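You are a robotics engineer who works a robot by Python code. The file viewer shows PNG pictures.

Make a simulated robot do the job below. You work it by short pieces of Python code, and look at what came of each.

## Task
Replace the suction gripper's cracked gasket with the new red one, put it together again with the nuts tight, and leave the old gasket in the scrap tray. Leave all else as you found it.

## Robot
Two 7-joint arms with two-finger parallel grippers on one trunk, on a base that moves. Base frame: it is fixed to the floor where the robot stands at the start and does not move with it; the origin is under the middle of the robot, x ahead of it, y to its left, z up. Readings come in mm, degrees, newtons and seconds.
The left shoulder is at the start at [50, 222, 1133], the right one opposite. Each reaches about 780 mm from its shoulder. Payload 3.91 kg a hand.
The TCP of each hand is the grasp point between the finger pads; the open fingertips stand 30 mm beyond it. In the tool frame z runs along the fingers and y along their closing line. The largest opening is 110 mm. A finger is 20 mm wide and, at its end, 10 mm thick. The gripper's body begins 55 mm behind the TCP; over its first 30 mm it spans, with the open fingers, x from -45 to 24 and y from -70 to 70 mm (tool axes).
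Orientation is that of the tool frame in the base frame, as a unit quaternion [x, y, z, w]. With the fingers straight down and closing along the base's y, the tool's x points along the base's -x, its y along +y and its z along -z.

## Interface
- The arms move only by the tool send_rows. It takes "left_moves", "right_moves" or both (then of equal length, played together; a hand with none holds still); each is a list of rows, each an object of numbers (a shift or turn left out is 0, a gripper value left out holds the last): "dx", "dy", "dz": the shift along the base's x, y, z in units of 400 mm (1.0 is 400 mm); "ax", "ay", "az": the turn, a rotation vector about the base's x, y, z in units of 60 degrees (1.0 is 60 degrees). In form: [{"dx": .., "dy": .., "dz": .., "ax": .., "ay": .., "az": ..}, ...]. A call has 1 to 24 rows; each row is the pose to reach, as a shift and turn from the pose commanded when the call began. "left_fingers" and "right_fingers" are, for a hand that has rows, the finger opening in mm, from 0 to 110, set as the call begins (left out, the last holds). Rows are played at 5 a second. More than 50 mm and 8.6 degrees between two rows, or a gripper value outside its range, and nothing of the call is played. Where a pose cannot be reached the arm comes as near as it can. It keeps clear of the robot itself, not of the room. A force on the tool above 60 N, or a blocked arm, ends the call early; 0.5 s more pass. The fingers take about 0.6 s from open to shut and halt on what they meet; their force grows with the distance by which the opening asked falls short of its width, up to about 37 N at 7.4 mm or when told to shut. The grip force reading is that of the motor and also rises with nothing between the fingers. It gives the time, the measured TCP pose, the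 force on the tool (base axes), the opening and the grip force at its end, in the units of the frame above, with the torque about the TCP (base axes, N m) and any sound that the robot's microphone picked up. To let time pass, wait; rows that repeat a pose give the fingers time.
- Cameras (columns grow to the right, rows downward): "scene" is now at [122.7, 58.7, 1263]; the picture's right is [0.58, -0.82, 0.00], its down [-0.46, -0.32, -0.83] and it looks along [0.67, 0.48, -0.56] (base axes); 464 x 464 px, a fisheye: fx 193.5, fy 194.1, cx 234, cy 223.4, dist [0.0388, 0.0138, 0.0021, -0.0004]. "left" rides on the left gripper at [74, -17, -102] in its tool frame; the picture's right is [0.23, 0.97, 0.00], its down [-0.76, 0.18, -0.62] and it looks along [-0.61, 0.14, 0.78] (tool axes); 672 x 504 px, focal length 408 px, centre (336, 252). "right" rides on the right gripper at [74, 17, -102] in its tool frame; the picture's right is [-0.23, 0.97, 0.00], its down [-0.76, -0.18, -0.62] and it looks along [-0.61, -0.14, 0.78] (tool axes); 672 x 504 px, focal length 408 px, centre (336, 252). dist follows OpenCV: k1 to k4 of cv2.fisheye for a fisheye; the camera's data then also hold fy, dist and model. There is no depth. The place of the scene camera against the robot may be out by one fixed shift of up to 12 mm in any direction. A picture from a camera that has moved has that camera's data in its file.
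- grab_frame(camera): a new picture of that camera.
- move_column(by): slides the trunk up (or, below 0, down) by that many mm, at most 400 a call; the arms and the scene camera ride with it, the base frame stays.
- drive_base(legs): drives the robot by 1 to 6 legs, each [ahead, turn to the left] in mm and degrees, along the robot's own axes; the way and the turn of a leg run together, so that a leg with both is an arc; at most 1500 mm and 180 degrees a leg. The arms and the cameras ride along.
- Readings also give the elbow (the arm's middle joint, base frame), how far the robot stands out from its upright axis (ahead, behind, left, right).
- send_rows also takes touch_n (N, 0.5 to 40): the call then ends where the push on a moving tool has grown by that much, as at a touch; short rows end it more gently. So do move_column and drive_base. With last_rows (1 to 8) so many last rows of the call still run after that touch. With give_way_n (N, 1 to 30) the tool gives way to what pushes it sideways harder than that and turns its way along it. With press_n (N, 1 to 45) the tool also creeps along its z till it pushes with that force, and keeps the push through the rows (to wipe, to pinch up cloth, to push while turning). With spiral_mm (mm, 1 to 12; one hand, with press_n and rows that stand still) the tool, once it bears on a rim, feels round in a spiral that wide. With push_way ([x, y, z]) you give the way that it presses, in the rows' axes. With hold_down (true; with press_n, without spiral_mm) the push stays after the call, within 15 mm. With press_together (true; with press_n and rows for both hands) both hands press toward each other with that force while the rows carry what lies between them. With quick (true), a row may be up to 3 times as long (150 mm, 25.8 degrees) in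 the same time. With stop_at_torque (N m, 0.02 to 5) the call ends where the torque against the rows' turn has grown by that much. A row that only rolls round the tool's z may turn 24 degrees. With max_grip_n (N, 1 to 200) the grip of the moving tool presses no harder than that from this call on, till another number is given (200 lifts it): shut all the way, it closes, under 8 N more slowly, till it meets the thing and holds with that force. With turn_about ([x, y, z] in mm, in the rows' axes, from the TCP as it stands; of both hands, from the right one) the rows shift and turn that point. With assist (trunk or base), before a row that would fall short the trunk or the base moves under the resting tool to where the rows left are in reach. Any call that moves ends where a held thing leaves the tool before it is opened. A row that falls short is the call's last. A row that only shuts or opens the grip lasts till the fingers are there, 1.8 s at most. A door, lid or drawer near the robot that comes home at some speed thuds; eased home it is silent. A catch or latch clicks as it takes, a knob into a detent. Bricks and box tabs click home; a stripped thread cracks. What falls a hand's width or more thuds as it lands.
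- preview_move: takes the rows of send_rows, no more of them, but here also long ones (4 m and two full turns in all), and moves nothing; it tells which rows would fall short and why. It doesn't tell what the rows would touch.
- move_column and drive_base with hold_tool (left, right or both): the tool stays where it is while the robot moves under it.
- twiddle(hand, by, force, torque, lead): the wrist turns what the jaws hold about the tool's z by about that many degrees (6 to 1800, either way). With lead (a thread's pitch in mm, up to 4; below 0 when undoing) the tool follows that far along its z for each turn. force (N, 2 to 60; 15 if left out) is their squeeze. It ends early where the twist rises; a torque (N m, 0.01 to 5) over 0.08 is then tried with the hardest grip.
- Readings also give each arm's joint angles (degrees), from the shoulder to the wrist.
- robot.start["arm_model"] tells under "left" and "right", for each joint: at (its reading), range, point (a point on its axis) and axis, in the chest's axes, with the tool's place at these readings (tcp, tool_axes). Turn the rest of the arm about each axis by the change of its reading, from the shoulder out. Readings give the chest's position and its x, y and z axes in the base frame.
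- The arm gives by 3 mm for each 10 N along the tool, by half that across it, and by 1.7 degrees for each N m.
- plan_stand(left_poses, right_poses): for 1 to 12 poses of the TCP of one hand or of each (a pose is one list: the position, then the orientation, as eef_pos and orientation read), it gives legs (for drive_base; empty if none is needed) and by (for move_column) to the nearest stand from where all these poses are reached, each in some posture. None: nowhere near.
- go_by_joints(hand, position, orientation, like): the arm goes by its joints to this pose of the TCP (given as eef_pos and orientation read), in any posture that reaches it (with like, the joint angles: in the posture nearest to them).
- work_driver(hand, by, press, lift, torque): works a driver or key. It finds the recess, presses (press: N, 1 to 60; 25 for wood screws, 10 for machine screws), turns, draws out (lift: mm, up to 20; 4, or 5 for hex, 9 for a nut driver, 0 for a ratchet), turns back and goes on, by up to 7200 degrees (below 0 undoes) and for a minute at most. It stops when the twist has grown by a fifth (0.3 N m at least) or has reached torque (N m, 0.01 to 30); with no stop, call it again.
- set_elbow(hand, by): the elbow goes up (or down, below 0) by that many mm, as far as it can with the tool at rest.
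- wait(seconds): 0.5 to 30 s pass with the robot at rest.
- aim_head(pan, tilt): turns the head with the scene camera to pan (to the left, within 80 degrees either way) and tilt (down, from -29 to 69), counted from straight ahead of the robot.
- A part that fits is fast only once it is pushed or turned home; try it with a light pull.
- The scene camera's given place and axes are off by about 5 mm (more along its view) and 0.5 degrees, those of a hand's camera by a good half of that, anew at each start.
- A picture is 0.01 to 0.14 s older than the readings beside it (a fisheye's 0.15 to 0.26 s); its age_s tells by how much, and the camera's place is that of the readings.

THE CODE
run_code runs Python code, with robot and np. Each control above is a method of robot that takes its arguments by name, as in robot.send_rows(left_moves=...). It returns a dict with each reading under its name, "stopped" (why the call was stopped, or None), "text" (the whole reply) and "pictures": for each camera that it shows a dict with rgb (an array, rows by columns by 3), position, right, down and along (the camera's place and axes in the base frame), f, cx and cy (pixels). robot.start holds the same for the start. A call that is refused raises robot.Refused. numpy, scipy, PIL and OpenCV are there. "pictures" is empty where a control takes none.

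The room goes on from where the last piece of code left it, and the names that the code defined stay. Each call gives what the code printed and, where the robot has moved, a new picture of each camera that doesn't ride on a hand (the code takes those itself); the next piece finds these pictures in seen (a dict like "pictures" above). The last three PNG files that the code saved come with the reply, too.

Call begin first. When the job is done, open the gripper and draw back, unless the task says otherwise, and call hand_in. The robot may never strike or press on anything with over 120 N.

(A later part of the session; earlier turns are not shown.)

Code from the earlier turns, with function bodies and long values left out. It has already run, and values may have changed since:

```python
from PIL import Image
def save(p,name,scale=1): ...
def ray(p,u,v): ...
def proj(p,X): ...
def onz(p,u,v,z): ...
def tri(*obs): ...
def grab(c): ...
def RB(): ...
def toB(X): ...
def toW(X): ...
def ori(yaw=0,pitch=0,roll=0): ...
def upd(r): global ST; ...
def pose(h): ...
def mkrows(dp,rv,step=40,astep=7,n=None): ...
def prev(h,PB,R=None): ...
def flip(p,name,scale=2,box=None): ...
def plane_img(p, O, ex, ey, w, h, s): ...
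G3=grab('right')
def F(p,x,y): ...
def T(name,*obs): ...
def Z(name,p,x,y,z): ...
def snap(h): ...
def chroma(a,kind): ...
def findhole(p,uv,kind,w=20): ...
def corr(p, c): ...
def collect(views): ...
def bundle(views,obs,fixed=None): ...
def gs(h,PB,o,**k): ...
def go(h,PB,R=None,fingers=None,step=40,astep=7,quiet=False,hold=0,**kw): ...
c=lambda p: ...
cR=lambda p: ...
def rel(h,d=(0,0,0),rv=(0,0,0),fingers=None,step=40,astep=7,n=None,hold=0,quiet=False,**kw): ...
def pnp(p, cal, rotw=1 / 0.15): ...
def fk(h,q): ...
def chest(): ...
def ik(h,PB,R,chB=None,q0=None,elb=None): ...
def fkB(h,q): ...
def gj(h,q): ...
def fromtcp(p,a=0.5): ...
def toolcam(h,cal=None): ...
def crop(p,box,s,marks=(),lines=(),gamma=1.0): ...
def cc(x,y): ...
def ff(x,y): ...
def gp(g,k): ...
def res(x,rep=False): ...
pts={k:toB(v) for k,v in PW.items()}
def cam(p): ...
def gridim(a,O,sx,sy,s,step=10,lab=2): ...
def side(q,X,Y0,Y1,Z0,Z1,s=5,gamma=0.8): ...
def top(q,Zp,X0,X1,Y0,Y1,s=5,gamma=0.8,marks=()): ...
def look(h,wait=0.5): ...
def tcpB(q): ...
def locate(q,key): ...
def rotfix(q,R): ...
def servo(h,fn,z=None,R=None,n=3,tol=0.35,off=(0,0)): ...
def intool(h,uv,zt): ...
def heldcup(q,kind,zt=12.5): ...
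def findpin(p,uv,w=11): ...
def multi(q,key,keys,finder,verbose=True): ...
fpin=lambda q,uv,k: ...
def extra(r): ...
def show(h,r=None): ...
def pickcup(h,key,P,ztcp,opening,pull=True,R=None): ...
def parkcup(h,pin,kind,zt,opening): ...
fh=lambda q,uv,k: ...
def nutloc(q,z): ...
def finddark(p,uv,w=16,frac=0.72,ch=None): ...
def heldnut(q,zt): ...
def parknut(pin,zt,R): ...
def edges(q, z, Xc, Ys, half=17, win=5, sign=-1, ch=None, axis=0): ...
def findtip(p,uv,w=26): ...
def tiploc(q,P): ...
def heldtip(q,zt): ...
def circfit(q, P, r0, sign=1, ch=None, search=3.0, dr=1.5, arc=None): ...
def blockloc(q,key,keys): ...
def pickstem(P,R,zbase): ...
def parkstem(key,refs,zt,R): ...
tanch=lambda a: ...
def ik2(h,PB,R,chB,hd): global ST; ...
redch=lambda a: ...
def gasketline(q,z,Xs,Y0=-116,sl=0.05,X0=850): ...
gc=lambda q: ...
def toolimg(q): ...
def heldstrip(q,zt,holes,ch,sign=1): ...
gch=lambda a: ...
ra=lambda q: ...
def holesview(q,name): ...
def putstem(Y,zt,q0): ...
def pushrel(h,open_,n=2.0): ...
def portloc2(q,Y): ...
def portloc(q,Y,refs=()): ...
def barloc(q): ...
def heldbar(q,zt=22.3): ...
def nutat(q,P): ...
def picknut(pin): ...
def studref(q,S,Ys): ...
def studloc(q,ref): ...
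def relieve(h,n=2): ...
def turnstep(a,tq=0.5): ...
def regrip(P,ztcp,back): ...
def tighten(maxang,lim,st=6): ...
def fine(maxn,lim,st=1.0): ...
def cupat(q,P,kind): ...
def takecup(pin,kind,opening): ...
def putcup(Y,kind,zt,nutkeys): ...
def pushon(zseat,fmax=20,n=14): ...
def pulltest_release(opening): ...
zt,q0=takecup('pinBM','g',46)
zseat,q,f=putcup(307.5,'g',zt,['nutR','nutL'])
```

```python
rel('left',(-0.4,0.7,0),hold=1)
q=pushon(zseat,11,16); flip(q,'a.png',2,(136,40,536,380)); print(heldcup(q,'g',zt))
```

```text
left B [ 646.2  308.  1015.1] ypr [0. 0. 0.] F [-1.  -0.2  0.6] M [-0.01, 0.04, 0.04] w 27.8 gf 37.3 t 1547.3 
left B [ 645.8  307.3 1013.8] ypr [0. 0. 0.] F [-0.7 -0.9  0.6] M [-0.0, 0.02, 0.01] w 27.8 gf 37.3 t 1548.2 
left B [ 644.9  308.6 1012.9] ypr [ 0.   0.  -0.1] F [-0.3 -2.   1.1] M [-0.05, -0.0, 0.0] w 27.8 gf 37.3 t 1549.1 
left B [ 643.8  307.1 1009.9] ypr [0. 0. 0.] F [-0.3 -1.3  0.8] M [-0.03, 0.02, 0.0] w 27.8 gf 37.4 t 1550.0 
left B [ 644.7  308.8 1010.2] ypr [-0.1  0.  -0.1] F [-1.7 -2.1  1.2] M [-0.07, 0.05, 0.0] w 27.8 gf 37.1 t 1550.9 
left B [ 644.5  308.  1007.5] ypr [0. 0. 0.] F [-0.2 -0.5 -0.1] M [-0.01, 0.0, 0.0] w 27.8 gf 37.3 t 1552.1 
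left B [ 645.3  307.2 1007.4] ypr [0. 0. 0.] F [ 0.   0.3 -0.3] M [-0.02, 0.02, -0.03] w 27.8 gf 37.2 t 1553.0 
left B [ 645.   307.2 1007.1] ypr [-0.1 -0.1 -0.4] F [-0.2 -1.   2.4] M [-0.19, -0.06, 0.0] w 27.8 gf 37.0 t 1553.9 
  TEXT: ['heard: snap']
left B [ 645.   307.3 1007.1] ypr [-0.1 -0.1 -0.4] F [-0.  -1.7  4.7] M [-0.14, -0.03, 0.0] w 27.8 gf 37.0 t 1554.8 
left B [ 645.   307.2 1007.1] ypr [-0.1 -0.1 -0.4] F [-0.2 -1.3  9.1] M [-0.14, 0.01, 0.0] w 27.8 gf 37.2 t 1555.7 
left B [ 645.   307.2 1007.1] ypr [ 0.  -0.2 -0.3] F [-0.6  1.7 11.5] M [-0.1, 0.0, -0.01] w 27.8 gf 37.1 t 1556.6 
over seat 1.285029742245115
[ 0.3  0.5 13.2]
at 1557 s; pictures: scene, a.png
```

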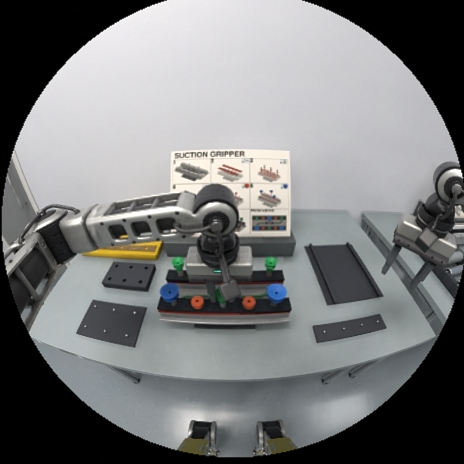

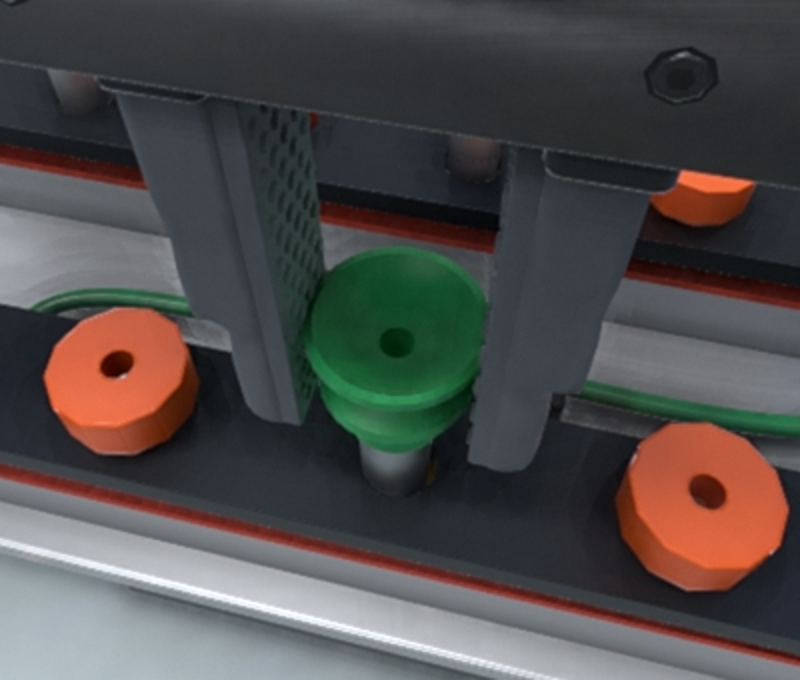

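```python
pulltest_release(46)
go('left',[620,640,1090],ori(10,0),quiet=True,fingers=110)
go('right',[645,365,1070],ori(-90,0),quiet=True,fingers=42)
go('right',[645,365,1035],ori(-90,0),quiet=True,step=15)
q,d=servo('right',lambda q:nutat(q,[645,365,964.4]),R=ori(-88,0),n=2,tol=0.6)
r=rel('right',(0,0,981.5-tcpB(q)[2]),step=8,touch_n=4)
qg=regrip([645,365,964.4],981.5,0); flip(qg,'a.png',2,(136,40,536,380))
fine(12,0.45,0.7)
q=look('right'); flip(q,'b.png',2,(136,40,536,380))
```

```text
left B [ 645.   307.3 1007.1] ypr [ 0.   0.1 -0.3] F [-0.1 -3.4 -2.1] M [-0.19, -0.03, -0.01] w 27.8 gf 37.4 t 1560.6 
 servo target [644.8 365.2 964.4] tcp [ 644.2  362.9 1034.9] d [0.56, 2.34, 0.0] rv [0.02, -0.01, 1.73]
 servo target [645.8 364.8 964.4] tcp [ 646.3  364.6 1035.3] d [-0.46, 0.16, 0.0] rv [-0.02, -0.08, 0.26]
right B [644.1 363.7 980.8] ypr [-88.2   0.   -0.2] F [ 0.3 -0.5  0.6] M [-0.0, 0.02, 0.04] w 42.5 gf 0.0 t 1573.8 
 servo target [645.4 364.8 964.4] tcp [645.1 363.6 981.5] d [0.25, 1.19, -0.03] rv [0.02, -0.07, -0.0]
 servo target [645.  364.9 964.4] tcp [644.7 364.6 981.4] d [0.3, 0.29, 0.14] rv [0.0, -0.07, 0.01]
right B [644.3 364.9 980.7] ypr [-87.8   0.    0. ] F [ 0.7 -0.4  0.3] M [0.01, -0.01, 0.12] w 26.5 gf 37.3 t 1579.8 
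[(-87.9, 0.43, 0.36, 26.5), (-88.7, 0.47, 0.48, 26.6)]
right B [644.3 364.9 980.7] ypr [-88.7   0.1  -0.1] F [0.4 0.8 0.5] M [0.01, 0.02, 0.47] w 26.6 gf 36.7 t 1581.7
at 1583 s; pictures: scene, a.png, b.png
```

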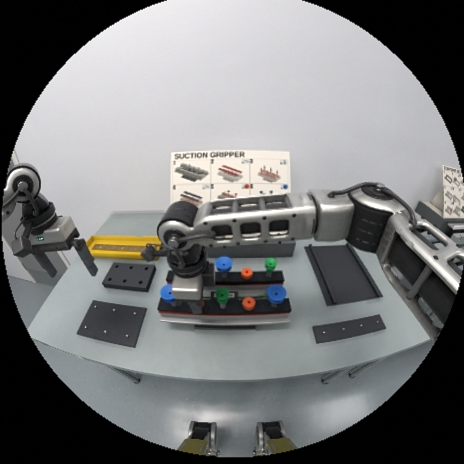

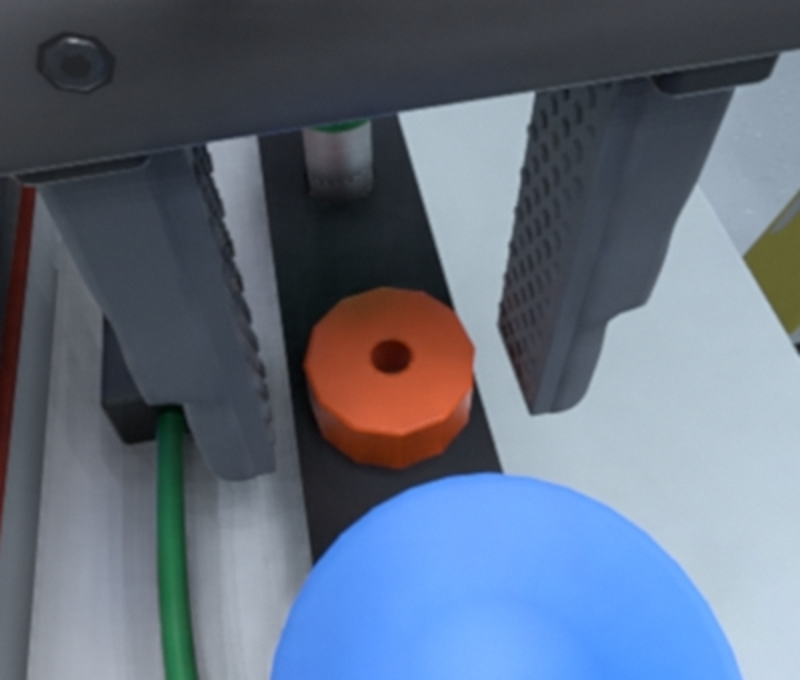

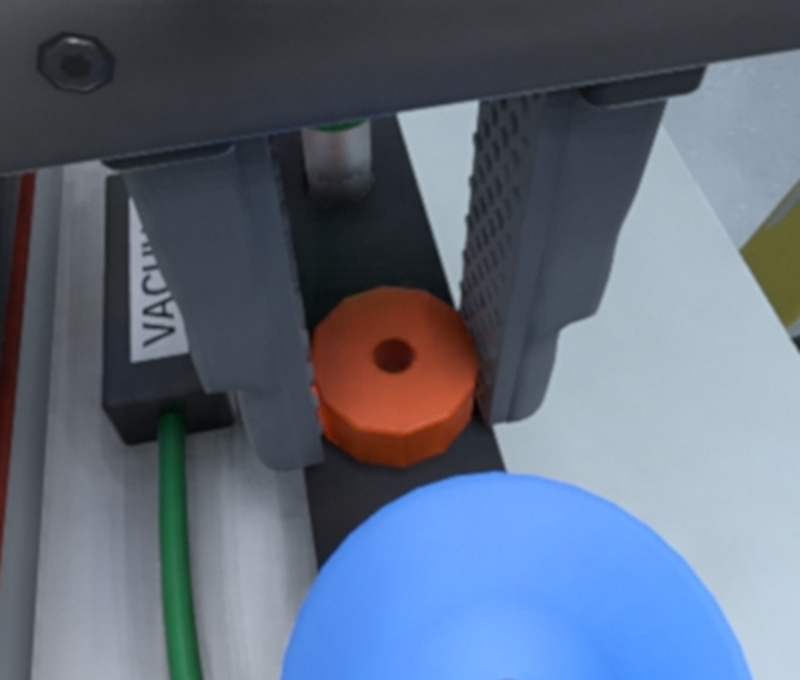

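```python
r=rel('right',(0,0,0),(0,0,0.5),n=2,hold=1)
rel('right',fingers=42,hold=3,quiet=True)
rel('right',(0,0,90),step=12,quiet=True)
go('right',[640,290,1110],ori(-30,0),quiet=True,fingers=110)
FA=cam(gs('right',[650,290,1130],ori(0,-6))); flip(FA,'a.png')
go('right',[590,280,1070],ori(0,20),quiet=True)
FB=cam(gs('right',[556,275,1003],ori(0,41))); flip(FB,'b.png')
for k in ['cupL','cupM','cupR','nutL','nutR','cupMb','nutLb','nutRb','cupLb','cupRb']:
    t=locate(FA,k); print(k,None if t is None else t-pts[k])
a=side(FB,645,160,440,920,1010,4,0.7); b=side(cam(G3),645,160,440,920,1010,4,0.7)
Image.fromarray(np.vstack([np.array(a),np.array(b)])).save('c.png')
```

```text
right B [644.3 364.9 980.7] ypr [-88.8   0.    0. ] F [-3.1 -0.6  0.3] M [0.02, -0.05, 0.32] w 26.5 gf 36.6 t 1583.4 
right B [ 650.5  290.4 1128. ] ypr [-0.1  6.  -0.3] F [ 0.2 -0.1  0. ] M [0.01, 0.01, 0.03] w 109.5 gf 0.1 t 1591.0 
right B [ 556.2  276.3 1002.7] ypr [ -0.  -40.9  -0.2] F [-0.1  0.  -0. ] M [-0.03, -0.0, -0.01] w 109.5 gf 0.1 t 1594.2 
cupL [1.3 0.2 0. ]
cupM [0.8 1.2 0. ]
cupR [1.2 1.1 0. ]
nutL [0.4 0.2 0. ]
nutR [0.6 1.1 0. ]
cupMb [0.9 0.7 0. ]
nutLb [0.9 0.8 0. ]
nutRb [0.7 0.8 0. ]
cupLb None
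cupRb [0.7 0.8 0. ]
at 1594 s; pictures: scene, a.png, b.png, c.png
```

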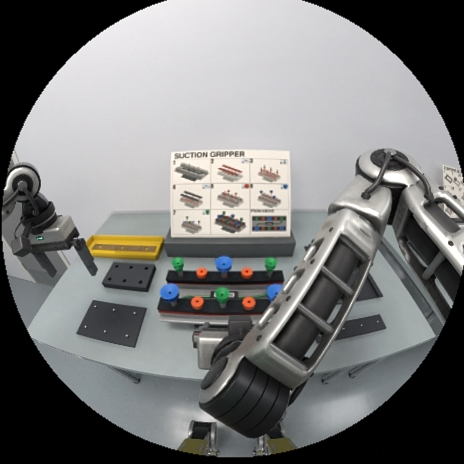

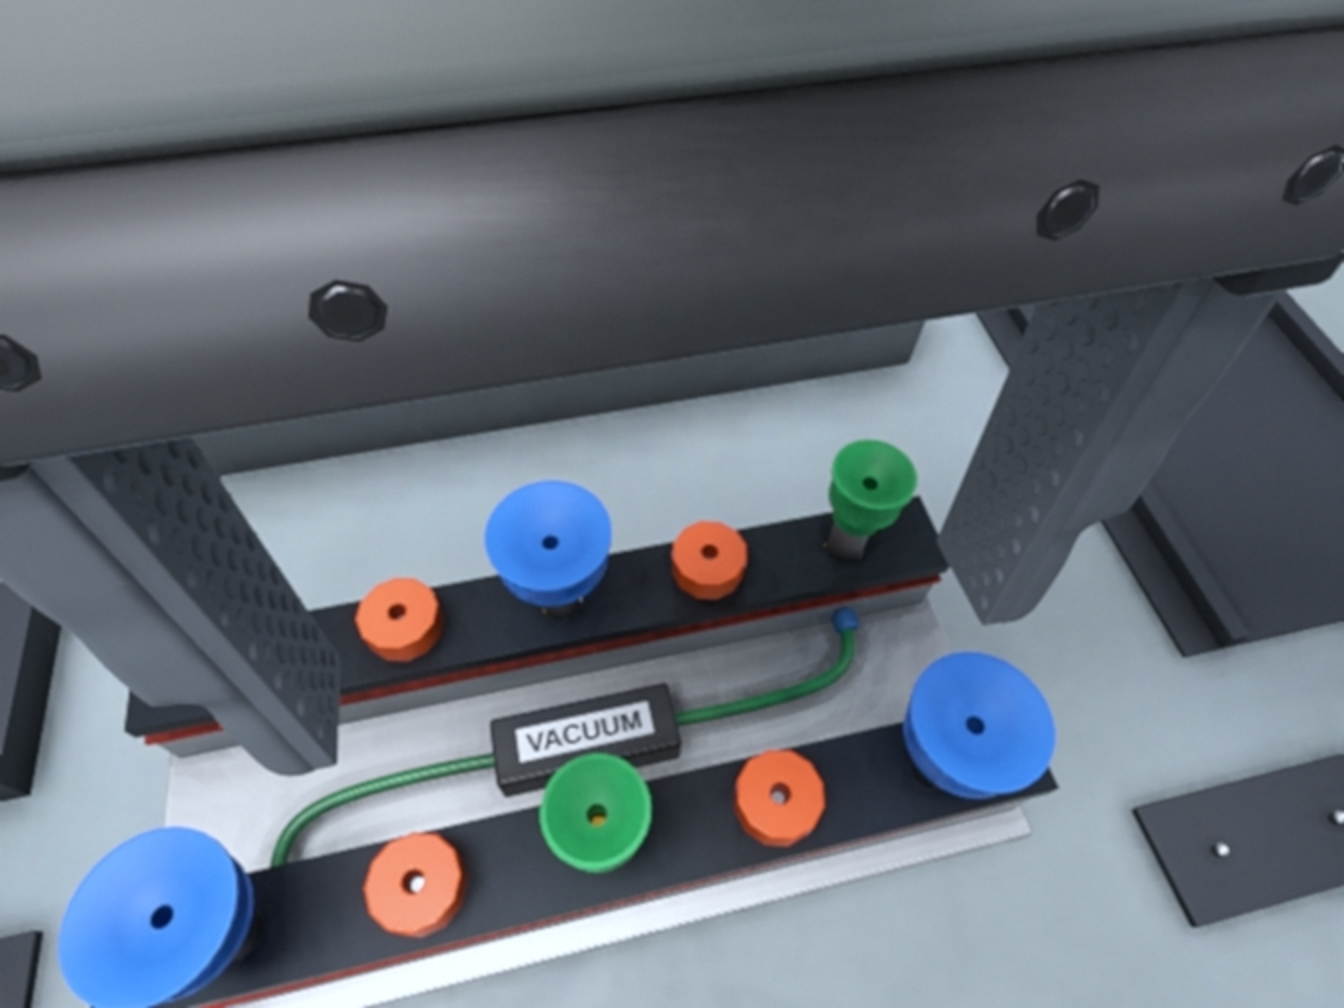

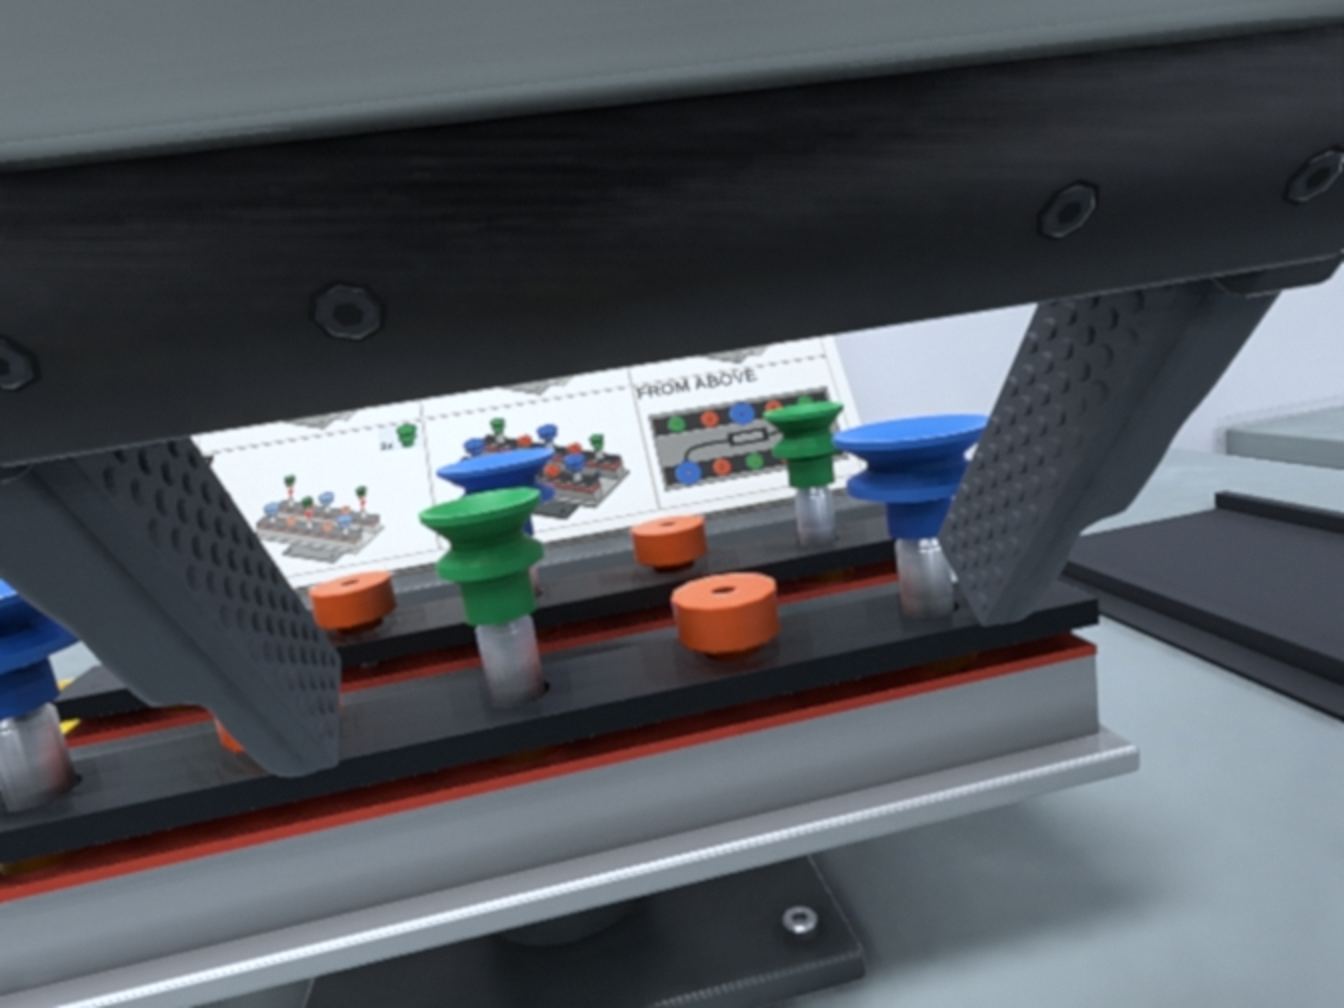

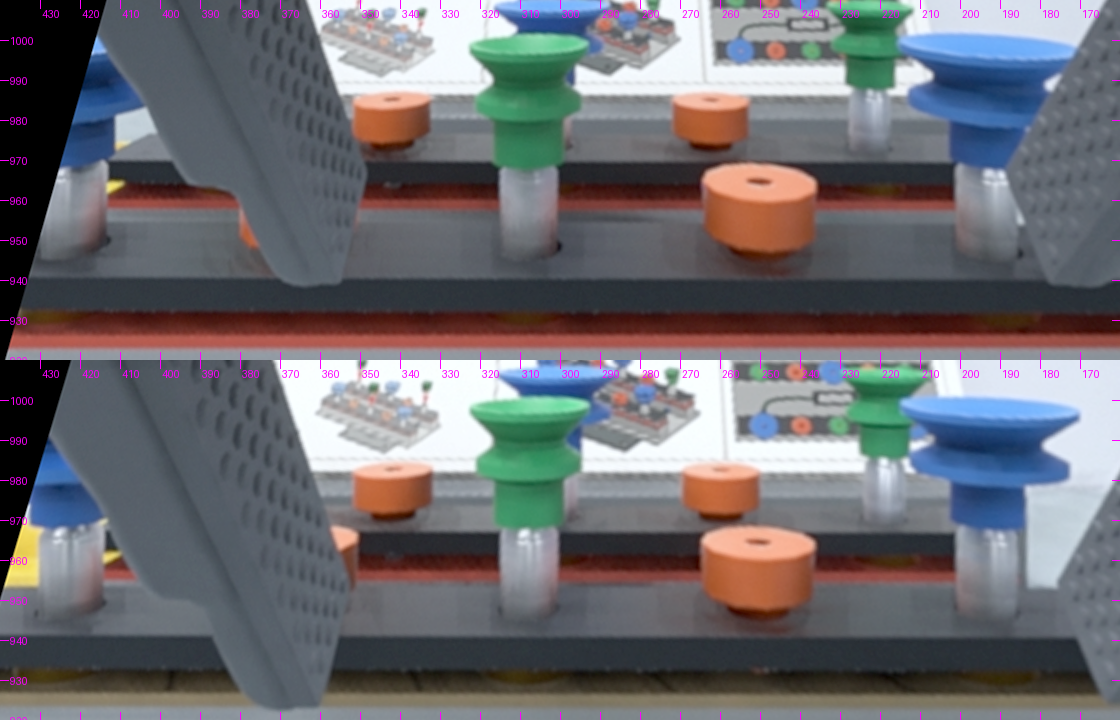

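```python
go('right',[590,240,1080],ori(0,15),quiet=True)
go('right',[570,-20,1120],ori(-40,0),quiet=True)
TZ=cam(gs('left',[800,690,1110],ori(10,20)))
top(TZ,875,820,1060,500,940,2.5).save('b.png')
go('left',[590,600,1120],ori(30,0),quiet=True)
r=upd(robot.drive_base(legs=[[-220,0]])); show('left'); show('right')
S=grab('scene'); crop(S,(70,150,400,340),4).save('a.png')
```

```text
left B [ 801.5  690.5 1112.8] ypr [ 10.5 -19.7  -3.2] F [-0.  -0.2  0. ] M [0.05, 0.02, -0.02] w 109.7 gf 0.0 t 1599.4 
left B [ 366.3  600.1 1119.1] ypr [30.3 -0.2  0.3] F [-0.  -1.   0.3] M [-0.02, 0.02, -0.01] w 109.7 gf 0.1 t 1603.1 
right B [ 349.5  -16.3 1119.8] ypr [-39.7  -0.2  -0.2] F [-0.6 -0.7  0.2] M [-0.03, 0.01, 0.01] w 109.5 gf 0.1 t 1603.1
at 1603 s; pictures: scene, b.png, a.png
```

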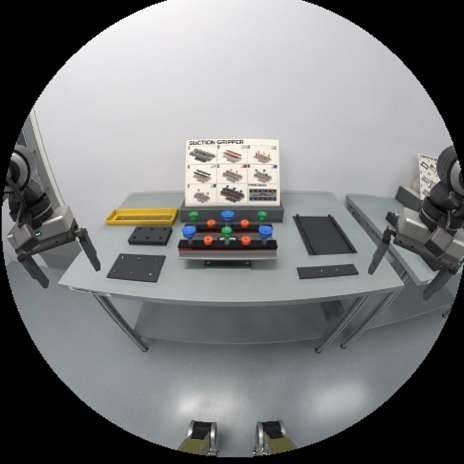

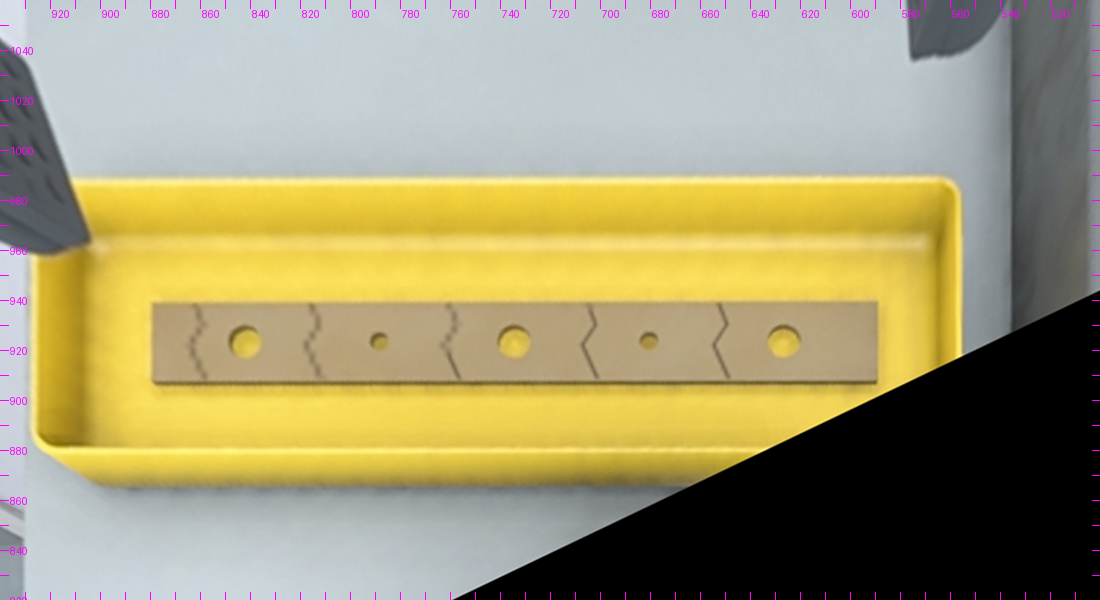

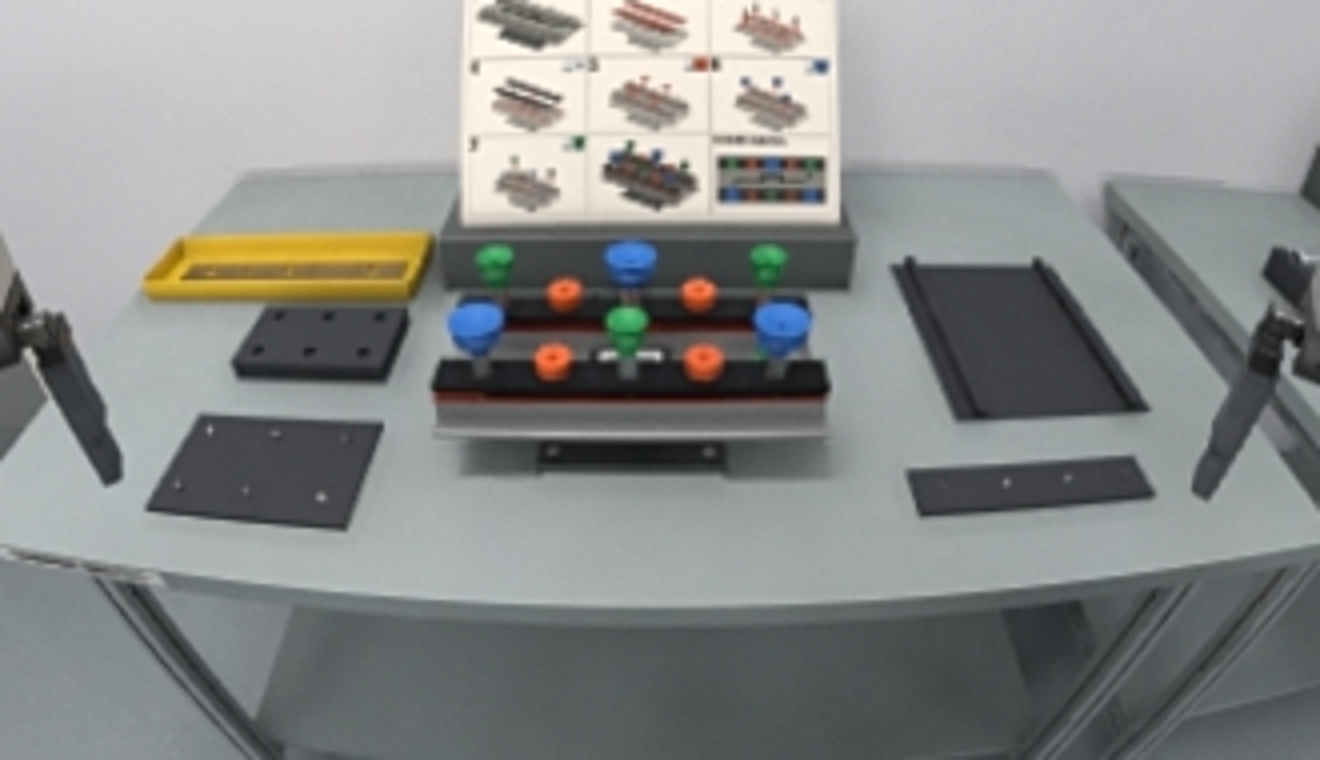

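Request:
hand_in()

```text
Handed in.
```

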